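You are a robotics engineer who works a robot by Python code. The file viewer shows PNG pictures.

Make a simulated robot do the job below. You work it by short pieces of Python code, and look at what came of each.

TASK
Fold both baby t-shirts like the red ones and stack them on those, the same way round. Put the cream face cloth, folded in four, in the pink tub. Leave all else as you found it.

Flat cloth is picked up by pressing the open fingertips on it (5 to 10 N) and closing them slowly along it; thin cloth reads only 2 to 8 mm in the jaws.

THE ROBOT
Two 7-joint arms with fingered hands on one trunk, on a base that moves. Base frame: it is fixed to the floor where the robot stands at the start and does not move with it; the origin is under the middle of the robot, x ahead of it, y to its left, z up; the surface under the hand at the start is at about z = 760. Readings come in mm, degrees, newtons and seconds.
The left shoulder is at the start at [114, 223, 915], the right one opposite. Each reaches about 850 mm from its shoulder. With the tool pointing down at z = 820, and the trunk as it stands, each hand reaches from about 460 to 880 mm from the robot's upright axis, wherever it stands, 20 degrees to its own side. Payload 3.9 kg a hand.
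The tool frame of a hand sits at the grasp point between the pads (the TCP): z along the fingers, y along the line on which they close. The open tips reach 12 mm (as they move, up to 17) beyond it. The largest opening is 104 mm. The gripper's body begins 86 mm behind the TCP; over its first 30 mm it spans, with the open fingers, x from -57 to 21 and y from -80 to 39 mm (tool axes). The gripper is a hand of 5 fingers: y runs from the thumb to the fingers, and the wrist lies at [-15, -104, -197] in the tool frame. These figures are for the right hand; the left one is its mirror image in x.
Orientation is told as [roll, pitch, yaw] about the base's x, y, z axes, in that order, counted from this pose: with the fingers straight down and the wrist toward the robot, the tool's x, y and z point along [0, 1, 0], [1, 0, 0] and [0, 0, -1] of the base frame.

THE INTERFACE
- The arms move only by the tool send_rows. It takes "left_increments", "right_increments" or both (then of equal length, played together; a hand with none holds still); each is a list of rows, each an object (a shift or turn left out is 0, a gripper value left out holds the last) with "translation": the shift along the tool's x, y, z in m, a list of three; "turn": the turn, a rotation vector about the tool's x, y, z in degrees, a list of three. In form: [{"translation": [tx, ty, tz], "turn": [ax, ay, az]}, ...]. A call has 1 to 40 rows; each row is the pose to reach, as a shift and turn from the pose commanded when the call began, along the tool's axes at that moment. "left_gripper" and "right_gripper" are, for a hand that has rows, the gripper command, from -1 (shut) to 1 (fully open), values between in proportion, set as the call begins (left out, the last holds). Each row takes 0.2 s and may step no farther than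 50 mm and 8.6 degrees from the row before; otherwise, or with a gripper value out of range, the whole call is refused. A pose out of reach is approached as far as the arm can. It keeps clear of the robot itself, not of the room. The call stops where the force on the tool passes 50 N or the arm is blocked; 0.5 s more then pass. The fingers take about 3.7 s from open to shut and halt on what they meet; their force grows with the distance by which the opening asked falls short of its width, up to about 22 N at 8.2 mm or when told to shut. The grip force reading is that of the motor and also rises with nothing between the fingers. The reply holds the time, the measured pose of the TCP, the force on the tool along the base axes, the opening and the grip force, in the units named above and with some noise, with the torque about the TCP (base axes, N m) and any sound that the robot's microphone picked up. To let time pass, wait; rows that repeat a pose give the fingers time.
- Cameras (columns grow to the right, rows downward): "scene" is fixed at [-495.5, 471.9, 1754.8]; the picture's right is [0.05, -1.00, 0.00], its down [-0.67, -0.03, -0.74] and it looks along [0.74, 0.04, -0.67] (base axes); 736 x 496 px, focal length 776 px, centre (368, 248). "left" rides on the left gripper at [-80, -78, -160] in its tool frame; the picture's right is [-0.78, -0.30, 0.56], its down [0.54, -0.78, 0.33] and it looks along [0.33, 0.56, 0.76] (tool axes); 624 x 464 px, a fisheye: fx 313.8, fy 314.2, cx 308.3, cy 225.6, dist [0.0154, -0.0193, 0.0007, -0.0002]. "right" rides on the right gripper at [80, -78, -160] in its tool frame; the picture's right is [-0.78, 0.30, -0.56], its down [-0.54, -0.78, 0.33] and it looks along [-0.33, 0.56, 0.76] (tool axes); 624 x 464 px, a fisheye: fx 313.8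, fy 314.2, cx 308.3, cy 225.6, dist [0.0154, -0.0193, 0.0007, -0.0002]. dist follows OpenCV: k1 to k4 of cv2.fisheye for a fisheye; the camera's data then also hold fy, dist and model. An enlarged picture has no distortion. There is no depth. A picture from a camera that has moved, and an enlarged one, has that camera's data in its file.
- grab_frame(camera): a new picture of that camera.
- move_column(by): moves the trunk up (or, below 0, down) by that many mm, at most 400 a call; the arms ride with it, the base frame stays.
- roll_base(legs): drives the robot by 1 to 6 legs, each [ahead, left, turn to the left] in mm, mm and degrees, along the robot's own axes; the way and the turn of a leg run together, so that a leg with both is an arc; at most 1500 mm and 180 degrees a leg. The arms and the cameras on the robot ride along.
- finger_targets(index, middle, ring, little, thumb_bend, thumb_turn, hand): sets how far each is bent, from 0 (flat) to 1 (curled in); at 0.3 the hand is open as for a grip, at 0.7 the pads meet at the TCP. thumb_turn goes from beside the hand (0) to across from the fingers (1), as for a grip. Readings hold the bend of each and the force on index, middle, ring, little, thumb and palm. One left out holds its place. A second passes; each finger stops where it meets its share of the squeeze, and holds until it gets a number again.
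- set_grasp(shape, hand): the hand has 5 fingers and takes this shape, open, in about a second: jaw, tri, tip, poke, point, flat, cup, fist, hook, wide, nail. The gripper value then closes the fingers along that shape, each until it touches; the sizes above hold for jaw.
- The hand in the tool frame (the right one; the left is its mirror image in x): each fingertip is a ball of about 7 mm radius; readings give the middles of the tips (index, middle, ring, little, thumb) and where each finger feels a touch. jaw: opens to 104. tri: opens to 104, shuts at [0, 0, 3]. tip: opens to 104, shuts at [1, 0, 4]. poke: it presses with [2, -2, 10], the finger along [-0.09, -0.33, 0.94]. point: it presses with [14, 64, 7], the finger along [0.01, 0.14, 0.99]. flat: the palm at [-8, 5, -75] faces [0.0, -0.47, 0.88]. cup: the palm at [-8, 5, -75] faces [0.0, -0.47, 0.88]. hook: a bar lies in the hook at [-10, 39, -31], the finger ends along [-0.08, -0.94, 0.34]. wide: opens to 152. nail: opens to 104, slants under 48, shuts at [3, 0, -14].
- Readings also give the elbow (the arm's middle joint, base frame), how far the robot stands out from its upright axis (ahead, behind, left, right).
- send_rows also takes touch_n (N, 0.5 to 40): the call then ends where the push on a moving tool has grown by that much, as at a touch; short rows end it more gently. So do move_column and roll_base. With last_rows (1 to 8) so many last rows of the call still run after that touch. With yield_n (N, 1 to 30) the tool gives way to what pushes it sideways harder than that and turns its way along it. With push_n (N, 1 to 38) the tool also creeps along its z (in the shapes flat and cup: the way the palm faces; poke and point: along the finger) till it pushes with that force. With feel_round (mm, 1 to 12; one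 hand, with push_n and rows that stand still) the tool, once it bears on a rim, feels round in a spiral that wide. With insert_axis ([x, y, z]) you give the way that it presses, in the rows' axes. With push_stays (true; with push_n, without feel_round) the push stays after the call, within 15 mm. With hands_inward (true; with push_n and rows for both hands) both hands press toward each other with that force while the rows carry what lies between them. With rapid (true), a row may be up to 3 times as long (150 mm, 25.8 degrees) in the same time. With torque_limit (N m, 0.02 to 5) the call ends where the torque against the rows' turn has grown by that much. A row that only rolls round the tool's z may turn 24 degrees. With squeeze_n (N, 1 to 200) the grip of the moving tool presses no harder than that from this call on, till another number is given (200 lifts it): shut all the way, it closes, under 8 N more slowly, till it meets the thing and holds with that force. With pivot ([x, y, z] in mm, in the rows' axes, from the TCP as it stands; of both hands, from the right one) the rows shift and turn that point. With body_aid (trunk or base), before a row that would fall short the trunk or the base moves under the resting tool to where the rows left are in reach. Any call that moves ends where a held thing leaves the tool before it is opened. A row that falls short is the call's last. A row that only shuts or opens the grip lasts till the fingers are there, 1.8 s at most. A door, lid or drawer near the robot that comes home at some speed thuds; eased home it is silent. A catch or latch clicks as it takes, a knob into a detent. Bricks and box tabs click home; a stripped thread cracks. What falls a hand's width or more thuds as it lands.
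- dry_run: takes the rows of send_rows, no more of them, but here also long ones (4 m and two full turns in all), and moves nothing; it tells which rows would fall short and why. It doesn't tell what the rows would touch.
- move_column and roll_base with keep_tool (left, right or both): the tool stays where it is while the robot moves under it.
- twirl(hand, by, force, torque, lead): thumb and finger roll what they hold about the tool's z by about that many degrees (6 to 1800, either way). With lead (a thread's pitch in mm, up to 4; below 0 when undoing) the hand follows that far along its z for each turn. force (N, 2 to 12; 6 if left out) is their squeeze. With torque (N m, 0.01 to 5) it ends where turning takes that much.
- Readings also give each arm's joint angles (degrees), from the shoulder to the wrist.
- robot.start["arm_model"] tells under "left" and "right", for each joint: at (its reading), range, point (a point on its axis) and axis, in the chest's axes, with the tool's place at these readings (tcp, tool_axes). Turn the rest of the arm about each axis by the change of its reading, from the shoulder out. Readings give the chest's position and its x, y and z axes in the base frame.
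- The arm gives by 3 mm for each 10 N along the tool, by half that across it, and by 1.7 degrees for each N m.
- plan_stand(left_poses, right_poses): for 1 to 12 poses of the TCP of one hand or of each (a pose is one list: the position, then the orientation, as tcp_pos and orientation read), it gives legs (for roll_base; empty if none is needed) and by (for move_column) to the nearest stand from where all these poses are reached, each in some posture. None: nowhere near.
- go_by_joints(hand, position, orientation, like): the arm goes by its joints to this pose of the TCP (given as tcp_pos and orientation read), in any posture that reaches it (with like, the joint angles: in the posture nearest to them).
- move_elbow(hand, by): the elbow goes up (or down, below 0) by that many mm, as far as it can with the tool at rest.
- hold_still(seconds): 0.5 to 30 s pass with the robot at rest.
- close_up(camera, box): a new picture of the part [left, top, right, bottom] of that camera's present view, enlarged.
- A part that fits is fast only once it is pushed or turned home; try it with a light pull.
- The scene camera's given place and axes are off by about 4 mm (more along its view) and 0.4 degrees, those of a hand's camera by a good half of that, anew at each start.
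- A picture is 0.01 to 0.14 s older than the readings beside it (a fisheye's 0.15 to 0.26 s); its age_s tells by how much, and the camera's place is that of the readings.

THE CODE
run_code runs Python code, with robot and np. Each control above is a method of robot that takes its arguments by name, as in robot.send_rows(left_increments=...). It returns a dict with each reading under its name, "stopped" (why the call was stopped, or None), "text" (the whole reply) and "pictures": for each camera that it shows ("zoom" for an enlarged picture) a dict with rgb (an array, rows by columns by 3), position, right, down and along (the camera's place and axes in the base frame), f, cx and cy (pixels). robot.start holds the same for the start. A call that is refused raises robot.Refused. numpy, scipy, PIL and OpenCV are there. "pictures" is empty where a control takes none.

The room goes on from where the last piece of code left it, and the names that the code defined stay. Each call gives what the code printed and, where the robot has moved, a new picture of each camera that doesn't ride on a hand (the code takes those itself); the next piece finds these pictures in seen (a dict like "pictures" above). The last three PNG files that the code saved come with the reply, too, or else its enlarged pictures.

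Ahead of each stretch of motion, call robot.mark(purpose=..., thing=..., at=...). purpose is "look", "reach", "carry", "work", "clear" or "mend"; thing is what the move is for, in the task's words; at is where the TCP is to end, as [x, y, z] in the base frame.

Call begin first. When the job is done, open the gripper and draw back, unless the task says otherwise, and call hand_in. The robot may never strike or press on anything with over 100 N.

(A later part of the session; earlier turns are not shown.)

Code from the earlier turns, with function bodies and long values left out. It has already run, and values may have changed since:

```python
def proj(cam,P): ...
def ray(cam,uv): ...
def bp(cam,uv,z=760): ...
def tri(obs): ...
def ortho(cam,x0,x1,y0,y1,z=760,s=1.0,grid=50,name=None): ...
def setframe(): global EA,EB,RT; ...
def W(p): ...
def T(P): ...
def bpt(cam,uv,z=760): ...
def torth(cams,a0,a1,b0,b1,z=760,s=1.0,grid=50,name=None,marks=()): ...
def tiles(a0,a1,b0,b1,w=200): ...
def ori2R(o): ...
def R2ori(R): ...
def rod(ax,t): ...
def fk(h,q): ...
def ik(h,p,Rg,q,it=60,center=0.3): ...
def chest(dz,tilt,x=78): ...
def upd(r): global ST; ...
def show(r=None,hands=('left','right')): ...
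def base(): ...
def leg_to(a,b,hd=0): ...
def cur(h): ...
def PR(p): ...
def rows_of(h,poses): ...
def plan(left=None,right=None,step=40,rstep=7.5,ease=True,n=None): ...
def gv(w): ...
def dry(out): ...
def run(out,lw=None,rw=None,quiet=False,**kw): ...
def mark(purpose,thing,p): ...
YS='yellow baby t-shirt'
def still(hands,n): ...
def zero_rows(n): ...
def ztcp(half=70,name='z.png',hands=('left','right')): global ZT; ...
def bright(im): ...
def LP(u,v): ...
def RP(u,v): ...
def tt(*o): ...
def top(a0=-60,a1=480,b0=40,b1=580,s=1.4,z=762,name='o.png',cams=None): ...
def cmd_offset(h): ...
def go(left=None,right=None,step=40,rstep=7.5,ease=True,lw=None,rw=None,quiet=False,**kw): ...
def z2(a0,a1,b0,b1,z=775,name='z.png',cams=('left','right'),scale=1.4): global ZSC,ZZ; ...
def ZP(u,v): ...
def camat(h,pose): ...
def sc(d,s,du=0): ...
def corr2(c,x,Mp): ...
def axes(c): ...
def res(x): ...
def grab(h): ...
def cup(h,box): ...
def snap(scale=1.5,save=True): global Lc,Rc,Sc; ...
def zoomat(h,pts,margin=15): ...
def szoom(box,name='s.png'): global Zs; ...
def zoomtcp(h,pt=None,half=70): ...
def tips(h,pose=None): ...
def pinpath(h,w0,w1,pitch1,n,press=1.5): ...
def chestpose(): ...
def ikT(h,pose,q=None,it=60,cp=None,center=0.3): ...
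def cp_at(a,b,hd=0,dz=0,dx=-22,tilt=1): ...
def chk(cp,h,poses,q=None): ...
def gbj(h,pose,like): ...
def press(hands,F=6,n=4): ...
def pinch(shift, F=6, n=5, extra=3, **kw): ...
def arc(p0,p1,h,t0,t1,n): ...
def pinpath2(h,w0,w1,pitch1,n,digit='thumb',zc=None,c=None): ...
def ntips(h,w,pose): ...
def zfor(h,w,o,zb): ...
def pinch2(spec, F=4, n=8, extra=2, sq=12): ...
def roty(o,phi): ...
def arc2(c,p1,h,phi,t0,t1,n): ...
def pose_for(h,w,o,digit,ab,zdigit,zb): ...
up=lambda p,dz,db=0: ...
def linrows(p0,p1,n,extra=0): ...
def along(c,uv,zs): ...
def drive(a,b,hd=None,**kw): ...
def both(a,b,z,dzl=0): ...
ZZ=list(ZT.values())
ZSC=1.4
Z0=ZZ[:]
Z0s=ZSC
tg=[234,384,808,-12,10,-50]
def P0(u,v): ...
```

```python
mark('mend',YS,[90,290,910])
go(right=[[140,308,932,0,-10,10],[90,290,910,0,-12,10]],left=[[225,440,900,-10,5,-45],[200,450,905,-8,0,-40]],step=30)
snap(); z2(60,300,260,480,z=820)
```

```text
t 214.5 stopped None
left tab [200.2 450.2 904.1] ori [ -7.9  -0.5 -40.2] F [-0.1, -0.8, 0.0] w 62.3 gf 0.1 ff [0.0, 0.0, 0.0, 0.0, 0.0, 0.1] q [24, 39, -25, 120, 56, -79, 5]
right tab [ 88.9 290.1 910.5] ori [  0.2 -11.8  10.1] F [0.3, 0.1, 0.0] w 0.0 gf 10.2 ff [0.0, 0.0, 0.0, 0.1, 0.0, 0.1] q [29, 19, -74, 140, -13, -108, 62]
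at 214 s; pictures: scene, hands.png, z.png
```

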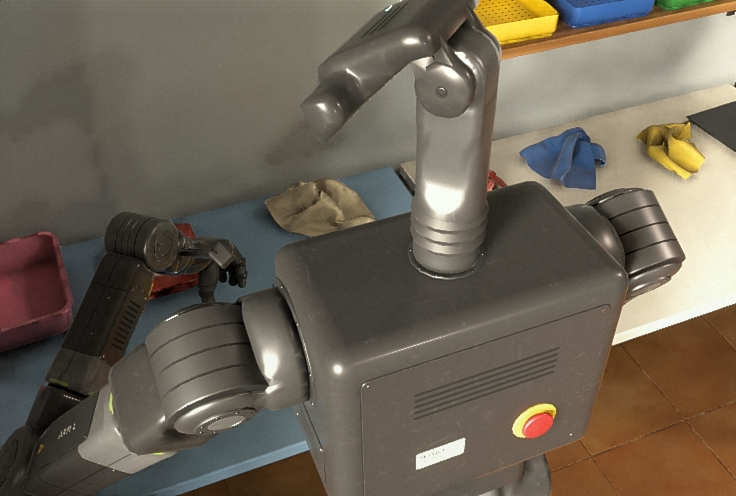

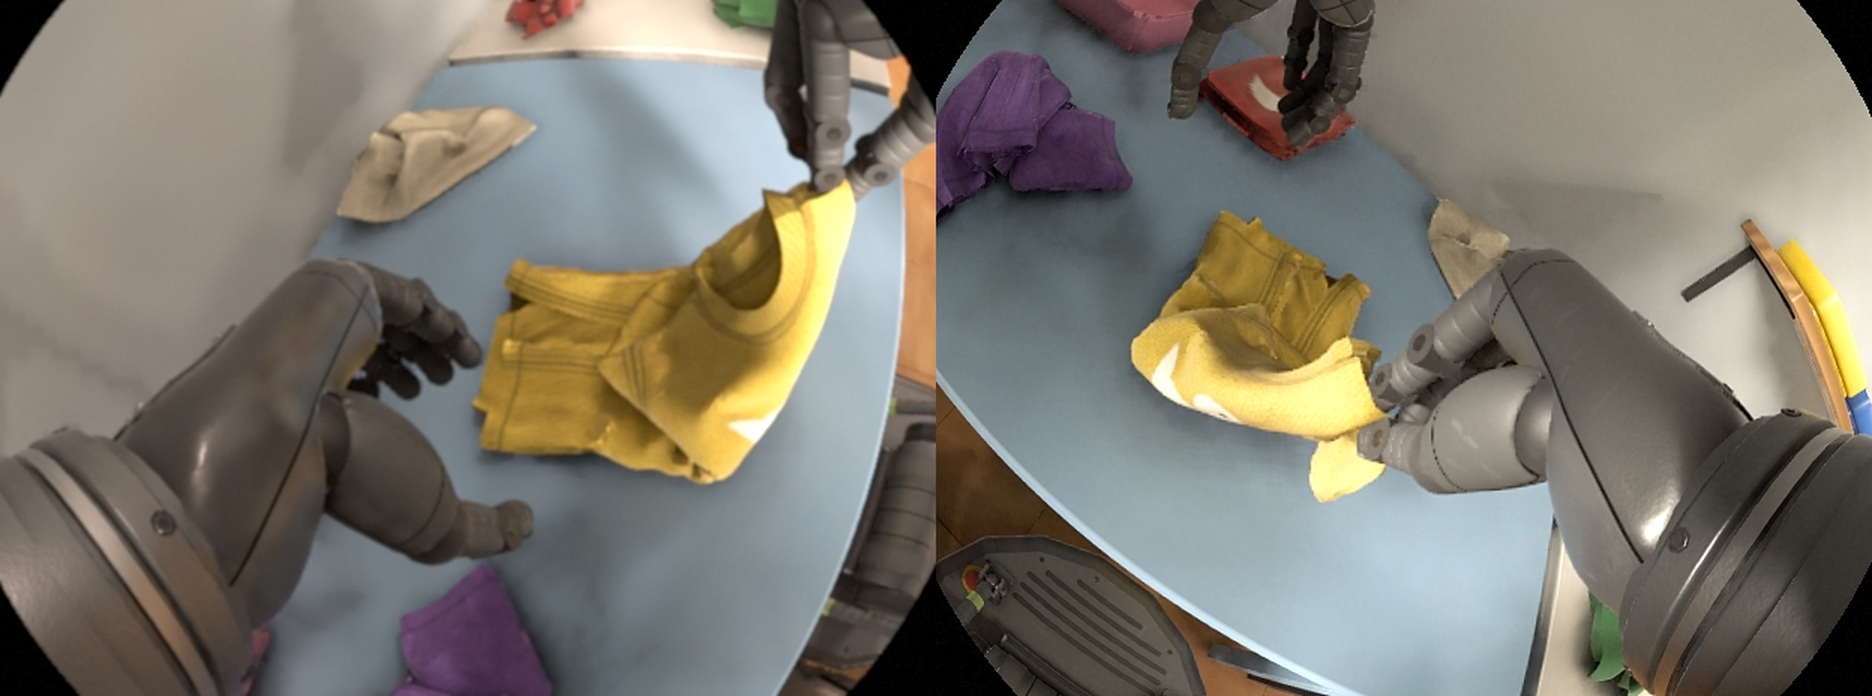

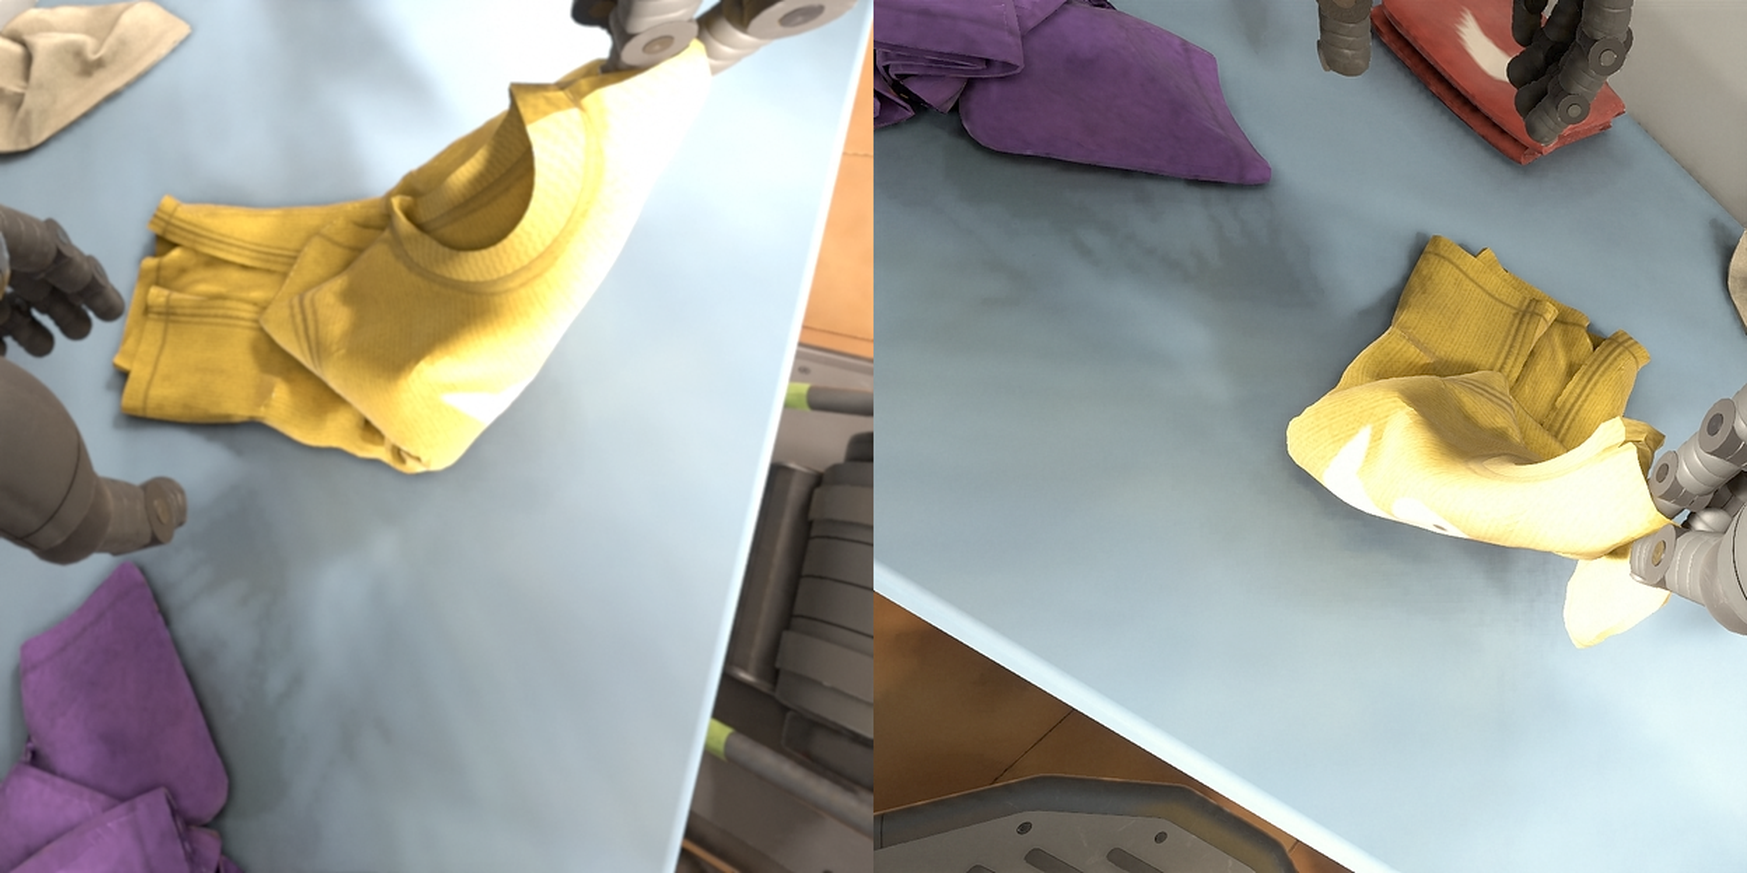

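```python
tt(ZP(260,320),ZP(1500,374))
tt(ZP(440,397),ZP(1368,425))
tt(ZP(123,412),ZP(1433,236))
tt(ZP(165,197),ZP(1648,352))
tt(ZP(511,84),ZP(1618,418))
for uv in [(392,197),(378,235),(350,262),(300,245)]:
    print(uv,along(*ZP(*uv),[780,800,820,840,860]))
    c,u=ZP(*uv); pts=np.array([bpt(c,u,z) for z in (780,800,820,840,860)])
    q=ZZ[1]; print((proj(q,W(pts))*ZSC+[ZZ[0]['rgb'].shape[1]*ZSC,0]).round().tolist())
z2(130,260,300,430,z=810)
```

```text
[209. 370. 777.] [1.4 1.4]
[113. 388. 815.] [0.3 0.3]
[266. 454. 771.] [0.6 0.6]
[305. 310. 784.] [0.4 0.4]
[117. 318. 911.] [6.5 6.5]
(392, 197) [[168.0, 278.0, 780.0], [164.0, 290.0, 800.0], [159.0, 302.0, 820.0], [155.0, 314.0, 840.0], [151.0, 326.0, 860.0]]
[[1595.0, 528.0], [1593.0, 504.0], [1591.0, 478.0], [1589.0, 449.0], [1586.0, 415.0]]
(378, 235) [[167.0, 303.0, 780.0], [163.0, 313.0, 800.0], [158.0, 324.0, 820.0], [154.0, 334.0, 840.0], [150.0, 344.0, 860.0]]
[[1557.0, 500.0], [1556.0, 476.0], [1554.0, 450.0], [1553.0, 420.0], [1551.0, 387.0]]
(350, 262) [[175.0, 323.0, 780.0], [170.0, 332.0, 800.0], [165.0, 341.0, 820.0], [160.0, 350.0, 840.0], [156.0, 359.0, 860.0]]
[[1535.0, 466.0], [1534.0, 443.0], [1533.0, 417.0], [1531.0, 389.0], [1530.0, 356.0]]
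(300, 245) [[205.0, 320.0, 780.0], [198.0, 329.0, 800.0], [191.0, 338.0, 820.0], [184.0, 347.0, 840.0], [177.0, 357.0, 860.0]]
[[1565.0, 435.0], [1564.0, 414.0], [1562.0, 390.0], [1561.0, 364.0], [1559.0, 333.0]]
at 214 s; pictures: z.png
```

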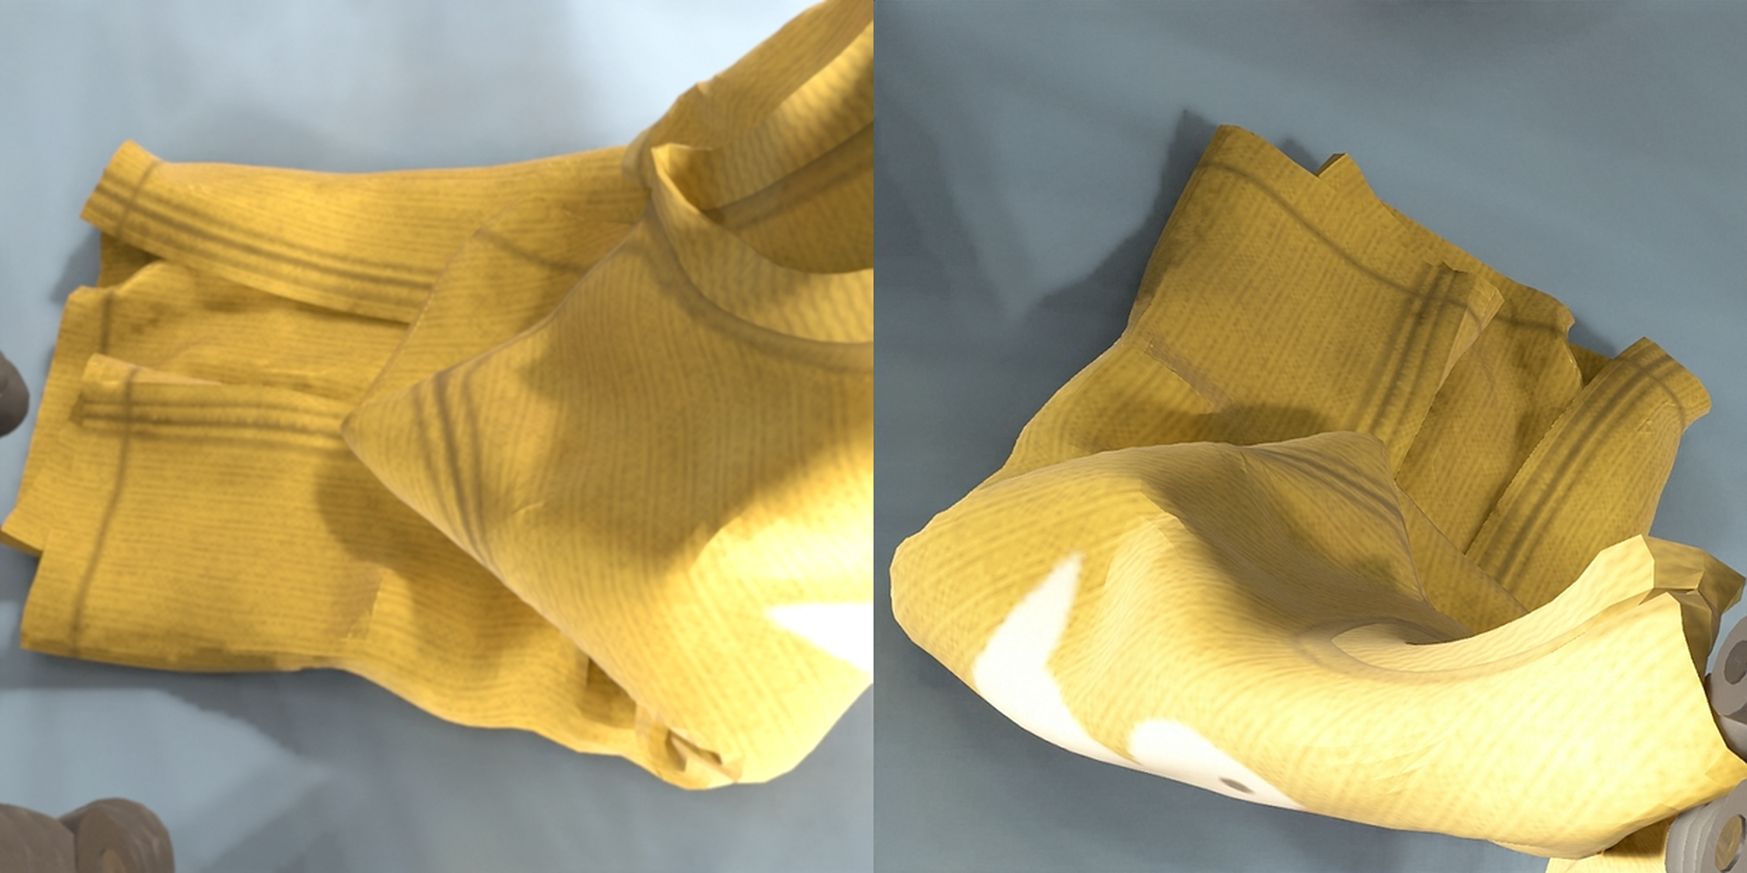

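```python
p=[255,378,783,0,0,-78]
print(ntips('left',88,p).round())
q=[342,347,779,0,0,-90]
print(dry(plan(left=[[250,395,840,0,0,-72],p,q])))
mark('mend',YS,q)
go(left=[[250,392,840,0,0,-74],p],lw=88)
r=press(['left'],F=4,n=4); show(r)
snap()
```

```text
[[260. 327. 779.]
 [276. 330. 779.]
 [293. 333. 783.]
 [308. 335. 795.]
 [244. 428. 780.]]
every row is in reach
left fingertips at the last pose, as now bent (base frame): [[514.0, 666.0, 774.0], [530.0, 672.0, 774.0], [545.0, 679.0, 778.0], [559.0, 682.0, 790.0], [488.0, 737.0, 775.0]]
t 217.4 stopped None
left tab [254.4 378.6 783. ] ori [ -0.1   0.1 -78. ] F [-0.1, -0.5, 0.0] w 89.6 gf 0.0 ff [0.0, 0.0, 0.1, 0.1, 0.1, 0.0] q [34, 25, -42, 86, 65, -70, -46]
t 218.4 stopped None
left tab [254.9 378.5 776.5] ori [ -0.1   0.  -78. ] F [-0.2, -0.5, 0.5] w 89.6 gf 0.0 ff [0.1, 0.0, 0.0, 0.1, 0.1, 0.0] q [34, 24, -42, 84, 65, -69, -47]
right tab [ 89.2 289.8 910.4] ori [  0.3 -11.8  10.1] F [0.4, 0.1, 0.0] w 0.0 gf 9.9 ff [0.0, 0.0, 0.0, 0.0, 0.1, 0.0] q [29, 19, -74, 140, -13, -108, 62]
at 218 s; pictures: scene, hands.png
```

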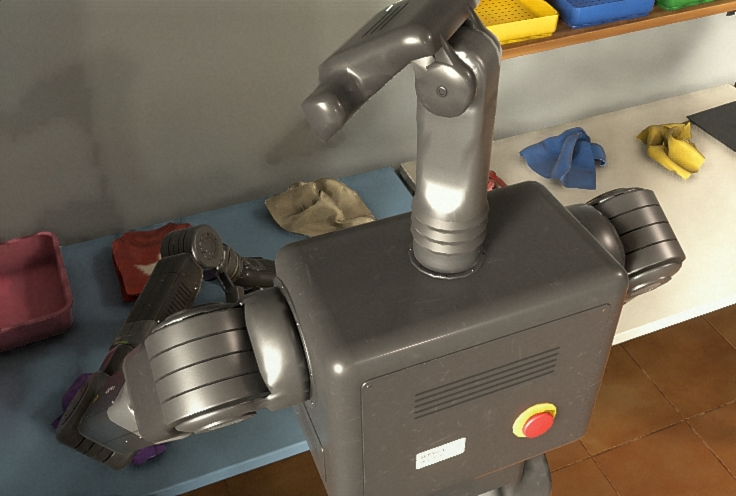

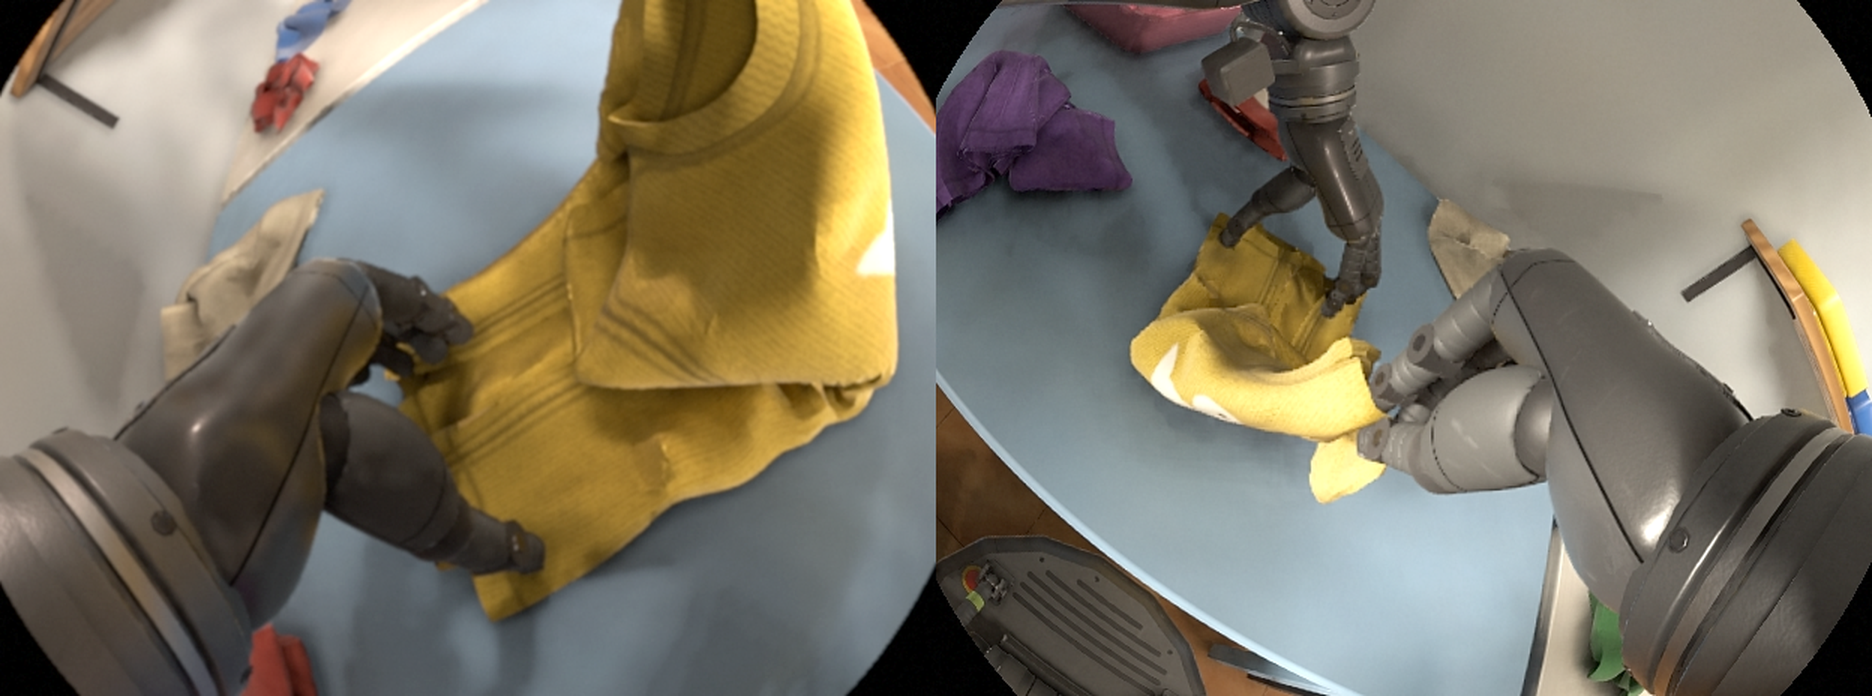

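```python
cl=cur('left'); cr=cur('right')
p=cl.copy(); p[2]=772.5
q=np.array([345,347,772.5,0,0,-90])
L=np.vstack([p,linrows(p,q,6)])
R=np.vstack([cr,linrows(cr,[165,292,905,0,-10,10],6)])
print(dry({'left':L,'right':R}))
run({'left':L,'right':R})
snap(); z2(150,380,260,440,z=790)
```

```text
every row is in reach
left fingertips at the last pose, as now bent (base frame): [[523.0, 654.0, 767.0], [538.0, 661.0, 767.0], [554.0, 667.0, 771.0], [566.0, 675.0, 786.0], [485.0, 750.0, 769.0]]
right fingertips at the last pose, as now bent (base frame): [[367.0, 588.0, 901.0], [377.0, 572.0, 901.0], [383.0, 556.0, 905.0], [391.0, 543.0, 917.0], [360.0, 575.0, 899.0]]
t 221.2 stopped None
left tab [345.1 344.9 774.4] ori [ -0.1  -0.4 -89.9] F [0.0, -1.9, 5.0] w 87.1 gf 0.9 ff [0.0, 0.0, 0.1, 0.0, 0.0, 0.0] q [52, 8, -43, 44, 73, -73, -75]
right tab [165.7 291.3 905. ] ori [ -0.2 -10.2  10.1] F [0.3, 0.1, -0.3] w 0.0 gf 9.6 ff [0.0, 0.0, 0.0, 0.1, 0.0, 0.0] q [35, 20, -65, 129, -1, -99, 59]
at 221 s; pictures: scene, hands.png, z.png
```

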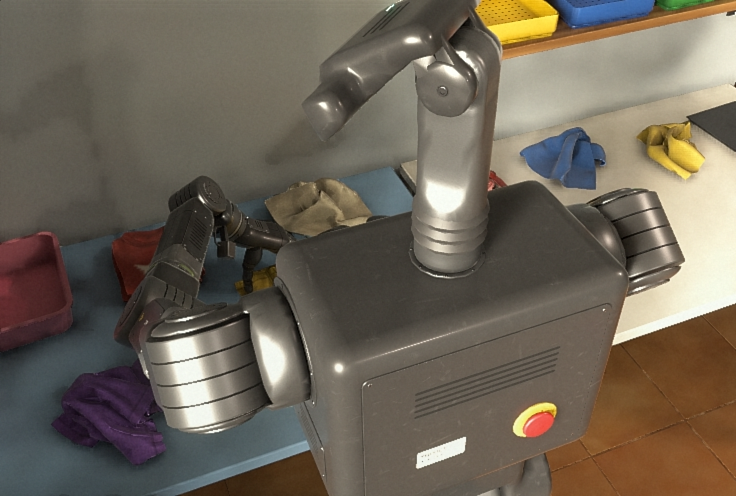

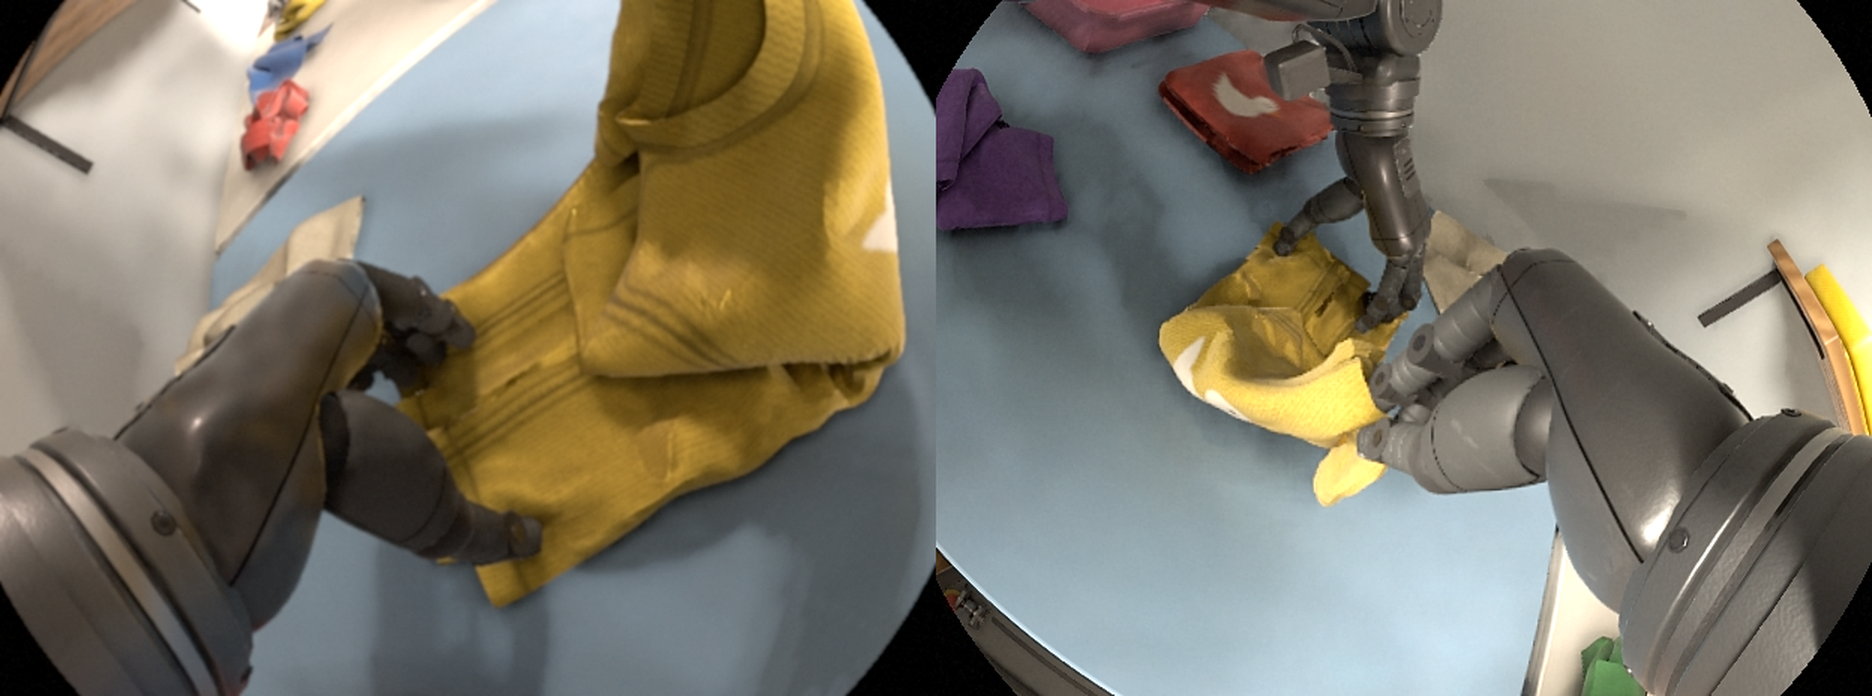

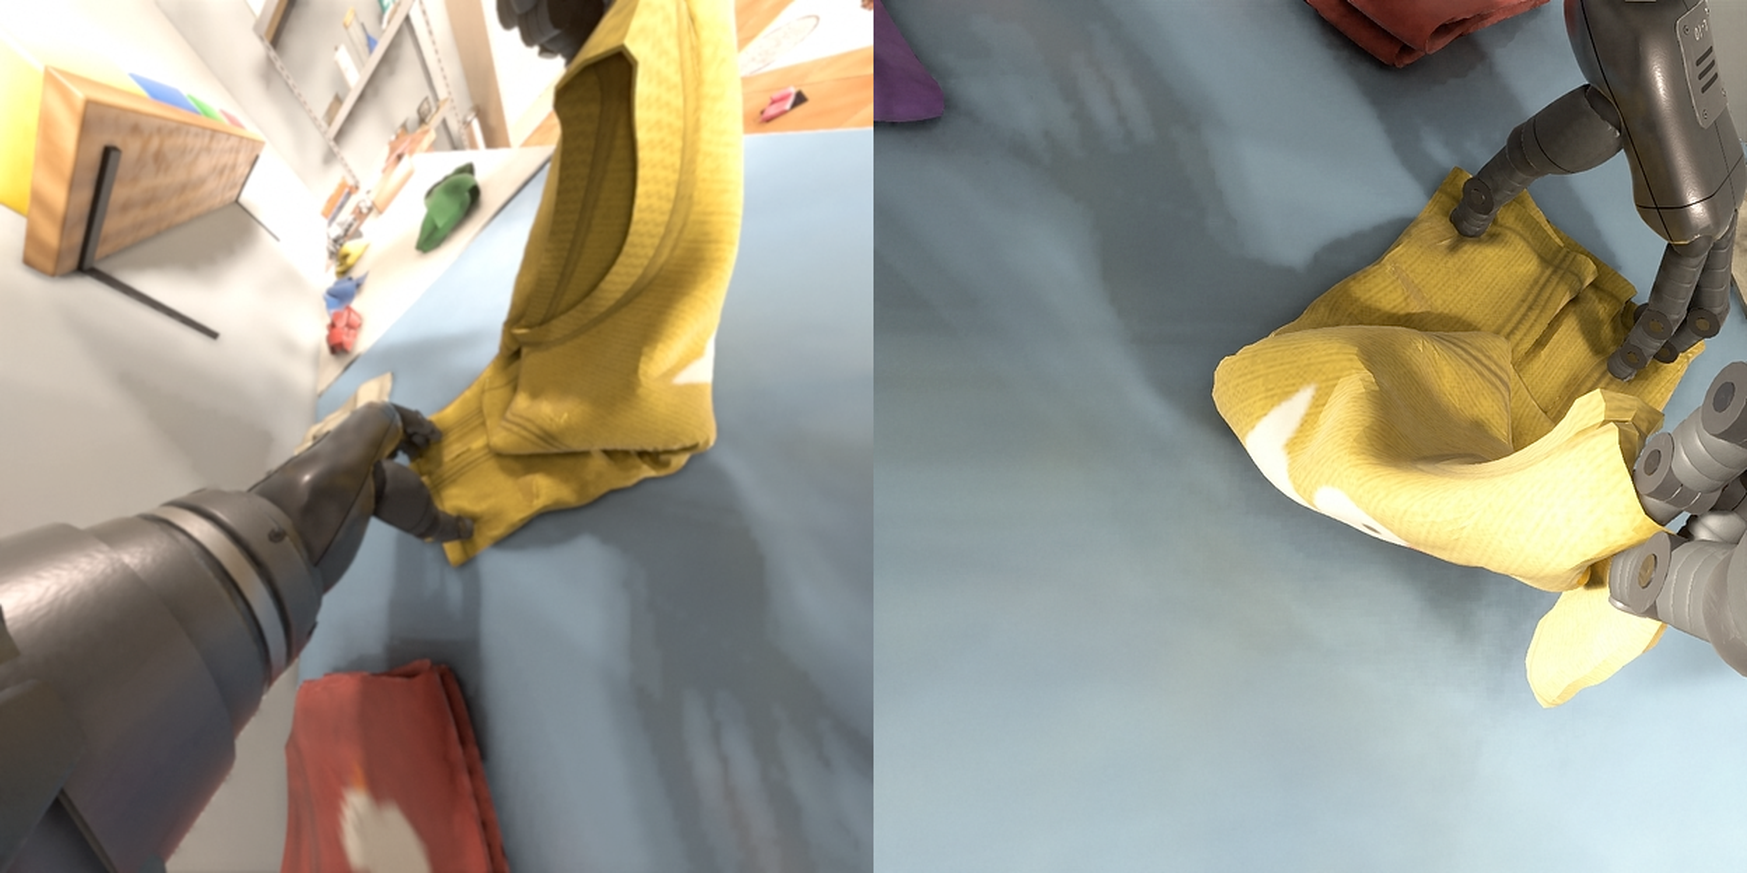

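```python
mark('mend',YS,[45,280,795])
go(right=[[110,286,882,0,-10,12],[62,281,830,0,-10,15],[45,280,795,0,-10,15]],step=30)
show()
snap(); z2(20,300,230,440,z=780)
```

```text
t 223.3 stopped None
right tab [ 43.9 280.7 795.1] ori [-0.1 -9.8 14.9] F [1.6, 0.7, -0.1] w 0.0 gf 9.6 ff [0.1, 0.0, 0.0, 0.1, 0.0, 0.1] q [18, 29, -84, 131, -24, -87, 70]
t 223.3 stopped None
left tab [344.  345.7 773.2] ori [ -0.3  -0.2 -90. ] F [-1.8, -1.4, 3.6] w 84.6 gf 0.6 ff [0.0, 0.0, 0.0, 0.0, 0.0, 0.1] q [52, 8, -43, 44, 73, -73, -75]
right tab [ 43.9 280.7 795.1] ori [-0.1 -9.8 14.9] F [1.6, 0.7, -0.1] w 0.0 gf 9.6 ff [0.1, 0.0, 0.0, 0.1, 0.0, 0.1] q [18, 29, -84, 131, -24, -87, 70]
at 224 s; pictures: scene, hands.png, z.png
```

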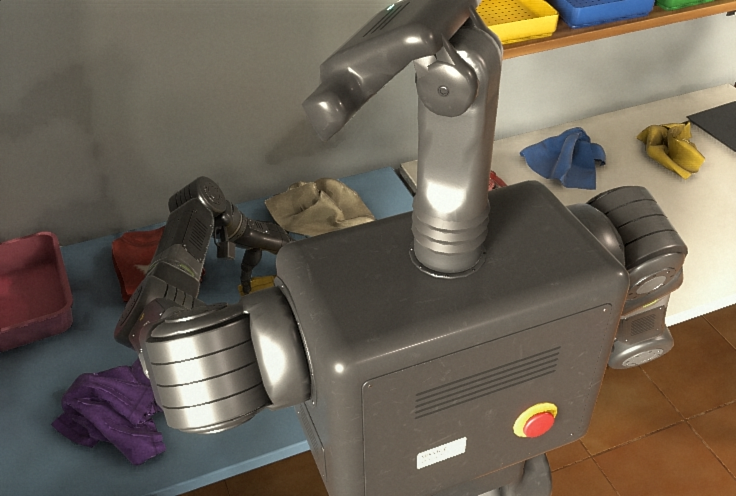

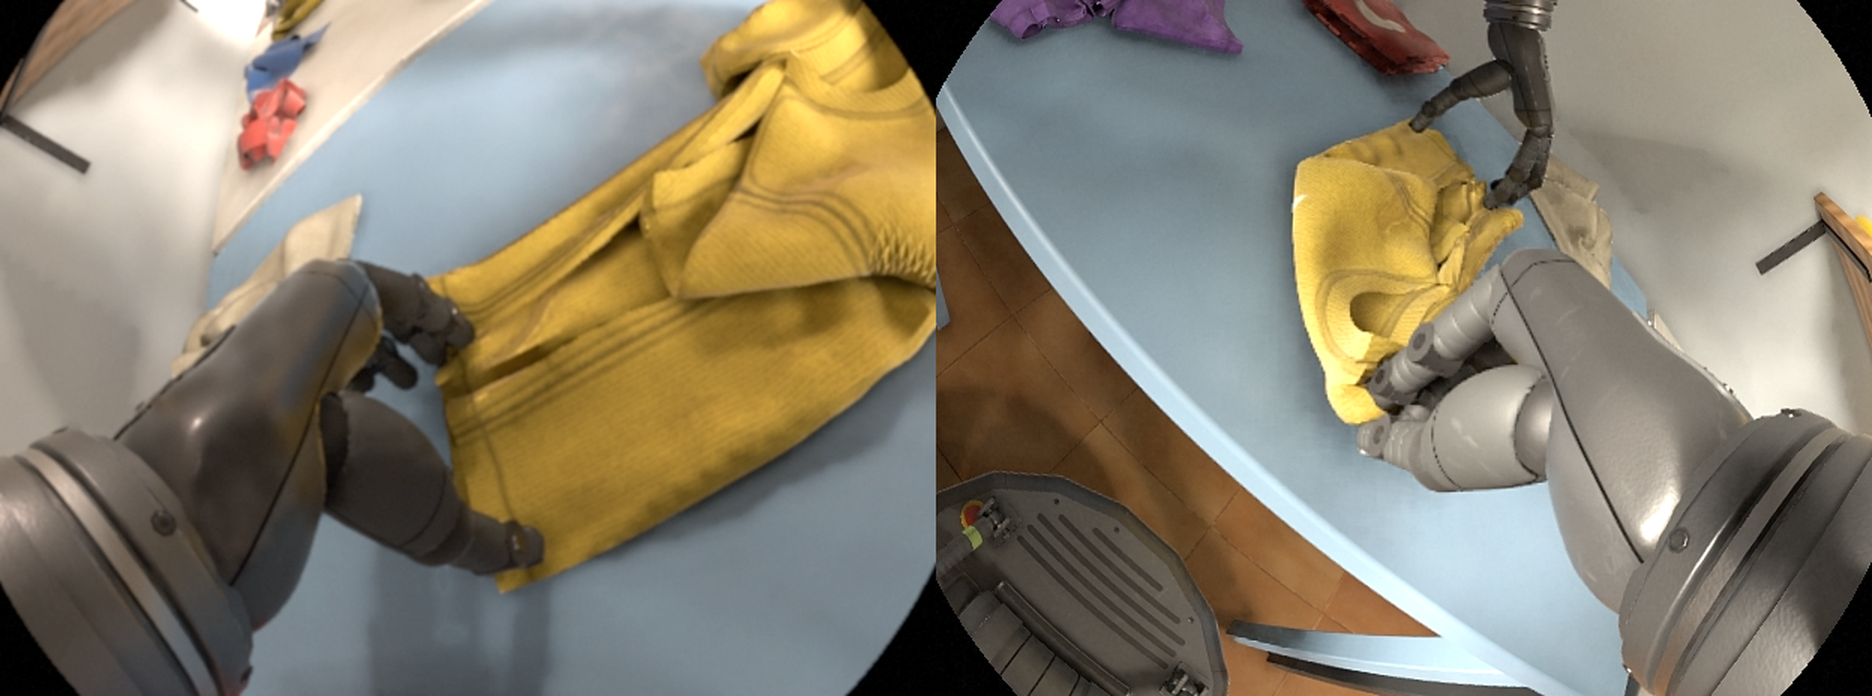

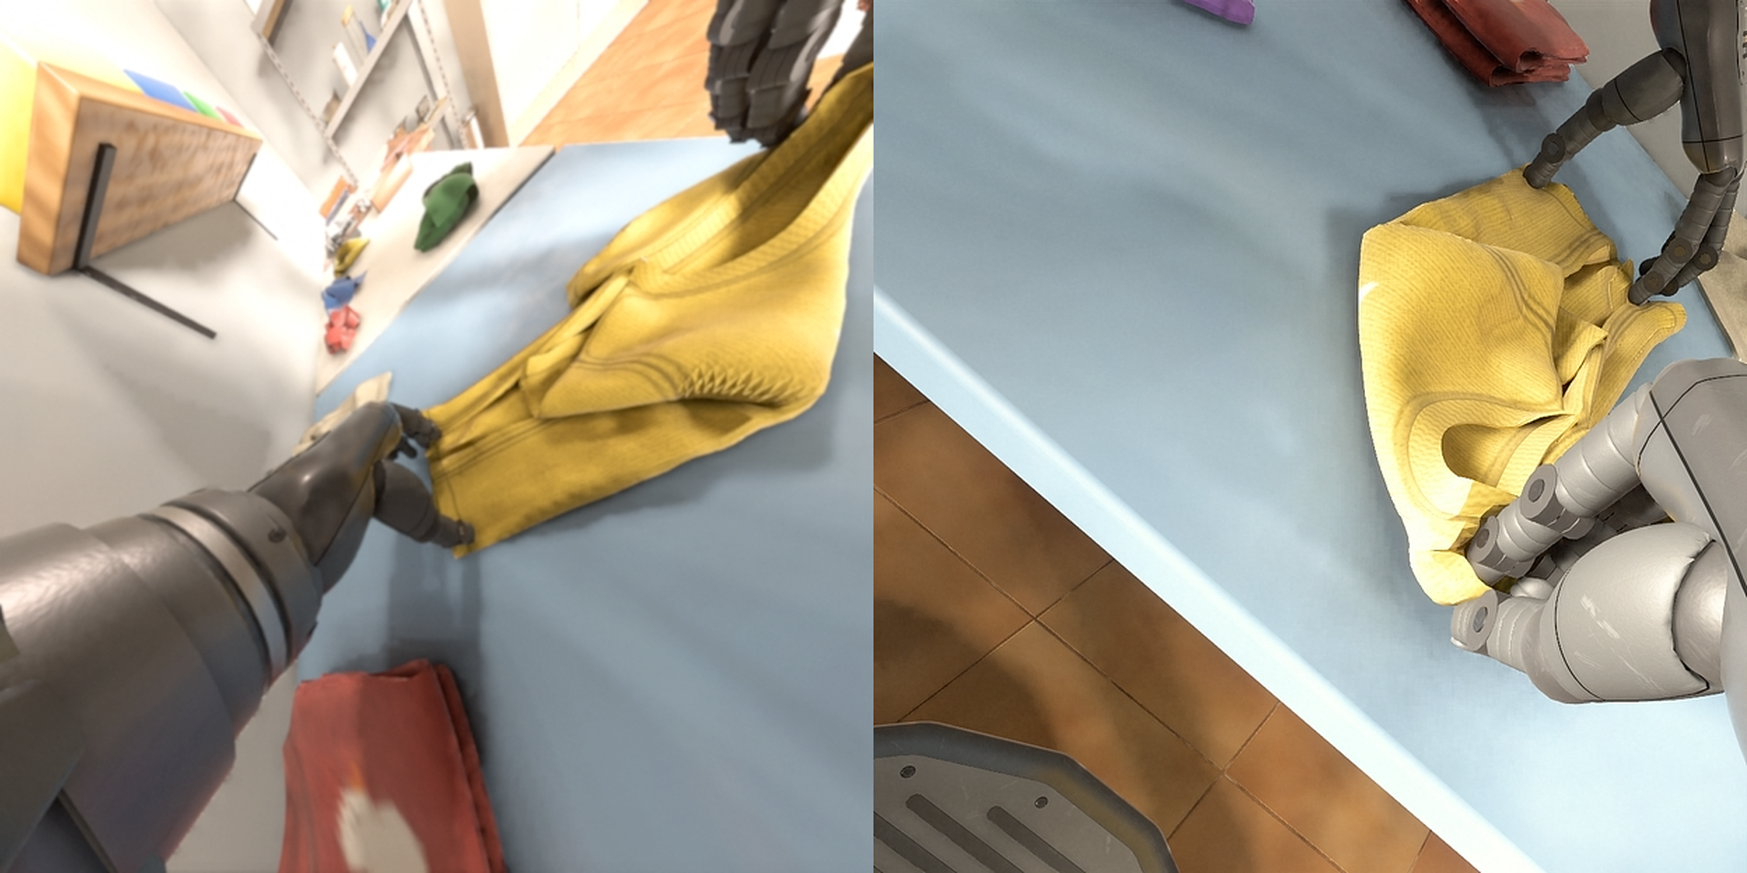

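```python
tt(ZP(540,415),ZP(1562,267))
tt(ZP(632,268),ZP(1565,415))
tt(ZP(680,399),ZP(1465,238))
tt(ZP(822,400),ZP(1366,230))
tt(ZP(571,364),ZP(1558,312))
tt(ZP(456,557),ZP(1522,168))
tt(ZP(530,358),ZP(1603,335))
tt(ZP(570,290),ZP(1684,312))
ZZ0=ZZ[:]
```

```text
[247. 343. 783.] [3.1 3.1]
[145. 293. 792.] [1.5 1.5]
[190. 380. 787.] [2. 2.]
[154. 406. 777.] [1. 1.]
[210. 326. 786.] [0. 0.]
[365. 409. 756.] [0.8 0.8]
[226. 301. 787.] [0.6 0.6]
[195. 296. 830.] [10.1 10.1]
at 224 s; pictures: none, as the robot has not moved
```

```python
o=[0,-30,-98]
p1=pose_for('left',34,o,'thumb',(216,388),'thumb',773)
p2=pose_for('left',34,o,'thumb',(209,351),'thumb',772)
print(np.round(p1),ntips('left',34,p1).round())
cl=cur('left'); cr=cur('right')
L=[up(cl,25),[270,370,825,0,-18,-95],up(p1,18),p1]
print(dry(plan(left=L+[p2])))
mark('mend',YS,p2)
r=go(left=[up(cl,22)],right=[cr+np.r_[7,0,-3,0,0,0]],quiet=True)
go(left=L[1:],lw=34)
snap(); z2(150,280,290,420,z=785)
```

```text
[213. 368. 795.   0. -30. -98.] [[204. 347. 803.]
 [221. 344. 803.]
 [237. 343. 807.]
 [254. 346. 818.]
 [216. 388. 780.]]
every row is in reach
left fingertips at the last pose, as now bent (base frame): [[395.0, 588.0, 812.0], [410.0, 592.0, 812.0], [424.0, 603.0, 813.0], [437.0, 613.0, 827.0], [376.0, 673.0, 764.0]]
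t 226.4 stopped None
left tab [212.2 368.2 794.8] ori [  0.2 -30.  -98.1] F [-1.0, -1.0, 0.4] w 33.5 gf 0.1 ff [0.1, 0.1, 0.0, 0.1, 0.0, 0.0] q [27, 22, -28, 74, 97, -80, -87]
at 226 s; pictures: scene, hands.png, z.png
```

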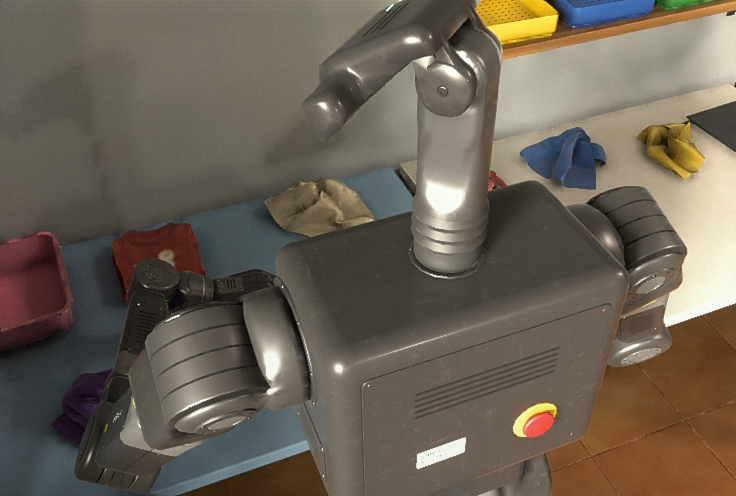

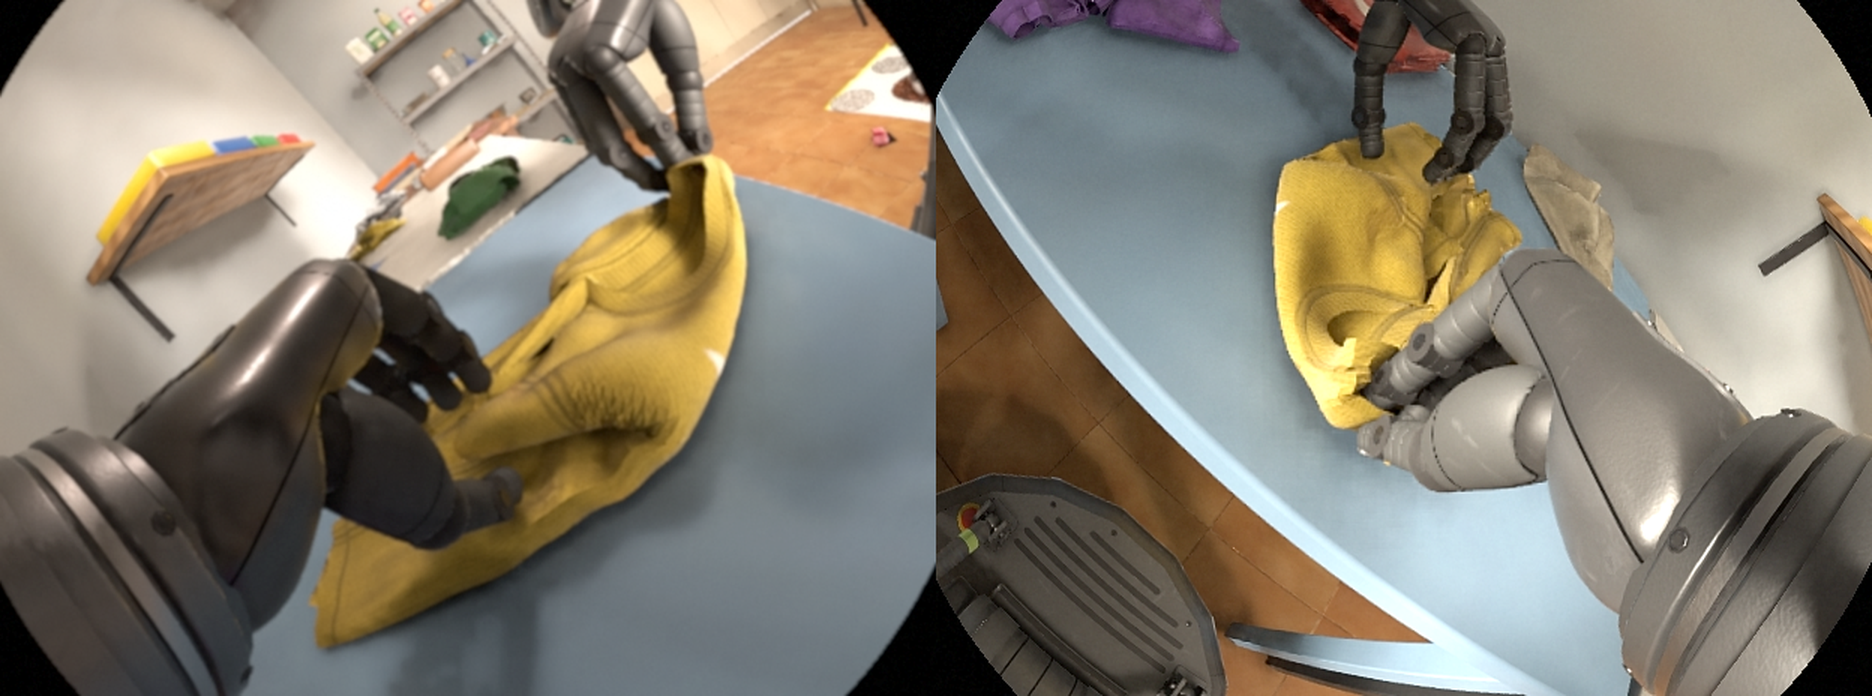

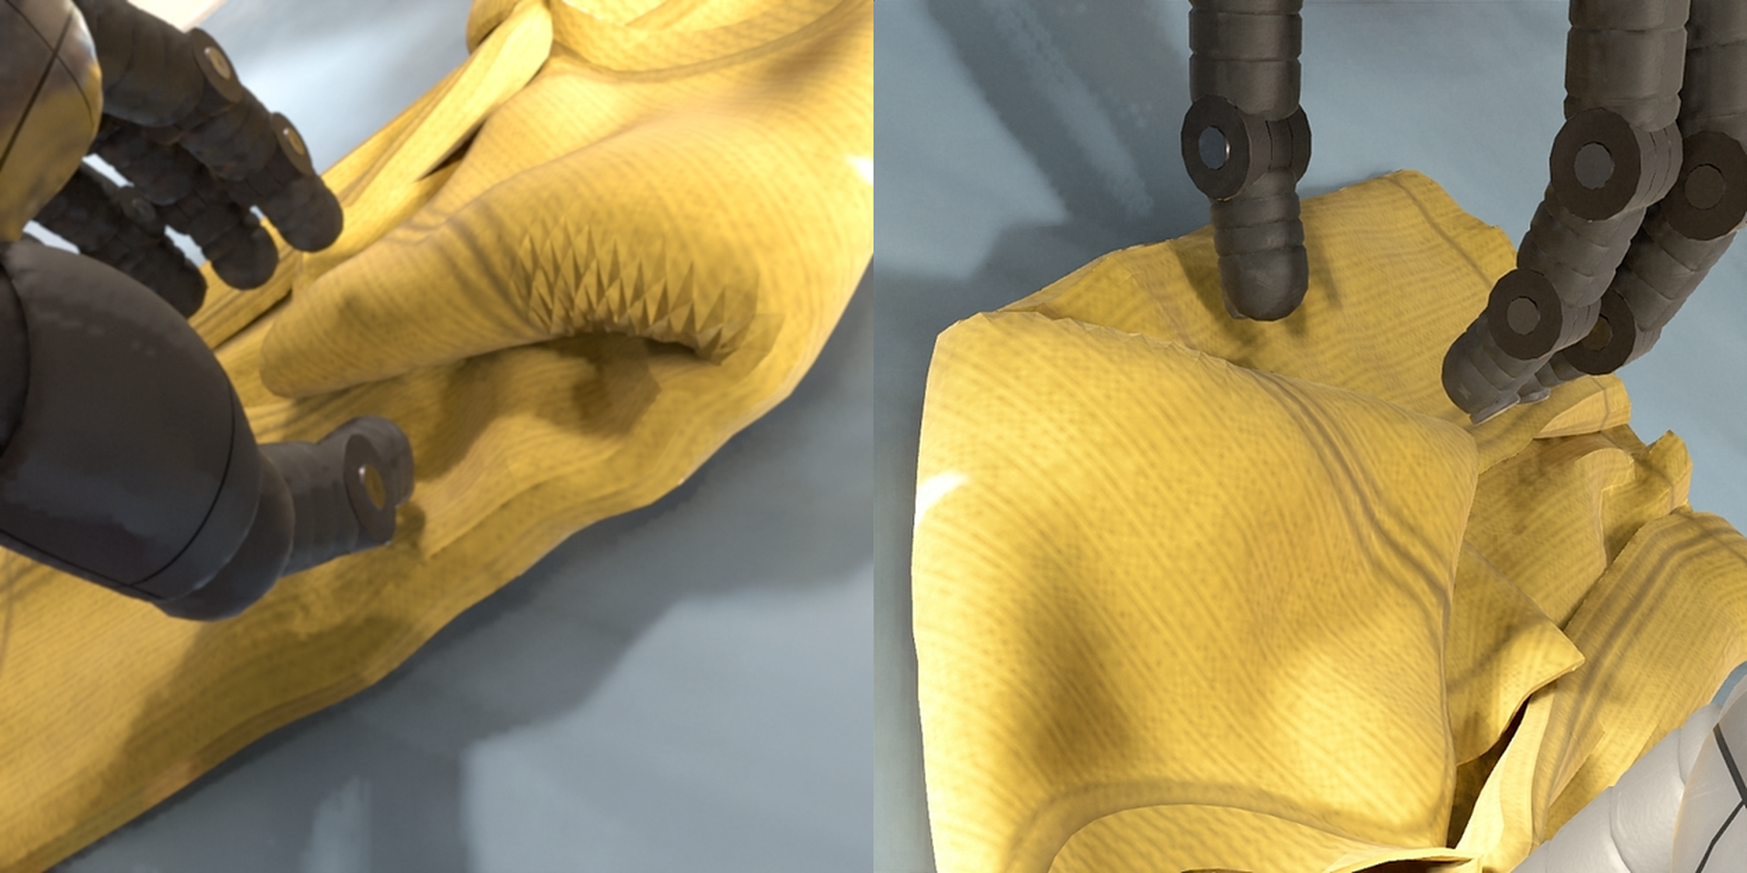

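```python
tt(ZP(263,372),ZP(1475,432)); tt(ZP(540,340),ZP(1262,375)); tt(ZP(400,228),ZP(1447,585))
p2=pose_for('left',34,o,'thumb',(203,350),'thumb',771)
go(left=[p2],step=15,ease=False)
snap(); z2(150,280,290,420,z=785)
```

```text
[237. 342. 780.] [4. 4.]
[182. 376. 781.] [9.5 9.5]
[196. 325. 778.] [2.8 2.8]
t 227.6 stopped None
left tab [200.8 329.7 793.1] ori [  0.3 -29.8 -98.2] F [-0.7, -0.8, 0.5] w 33.5 gf 0.2 ff [0.1, 0.0, 0.1, 0.1, 0.0, 0.0] q [25, 19, -30, 77, 94, -77, -84]
at 228 s; pictures: scene, hands.png, z.png
```

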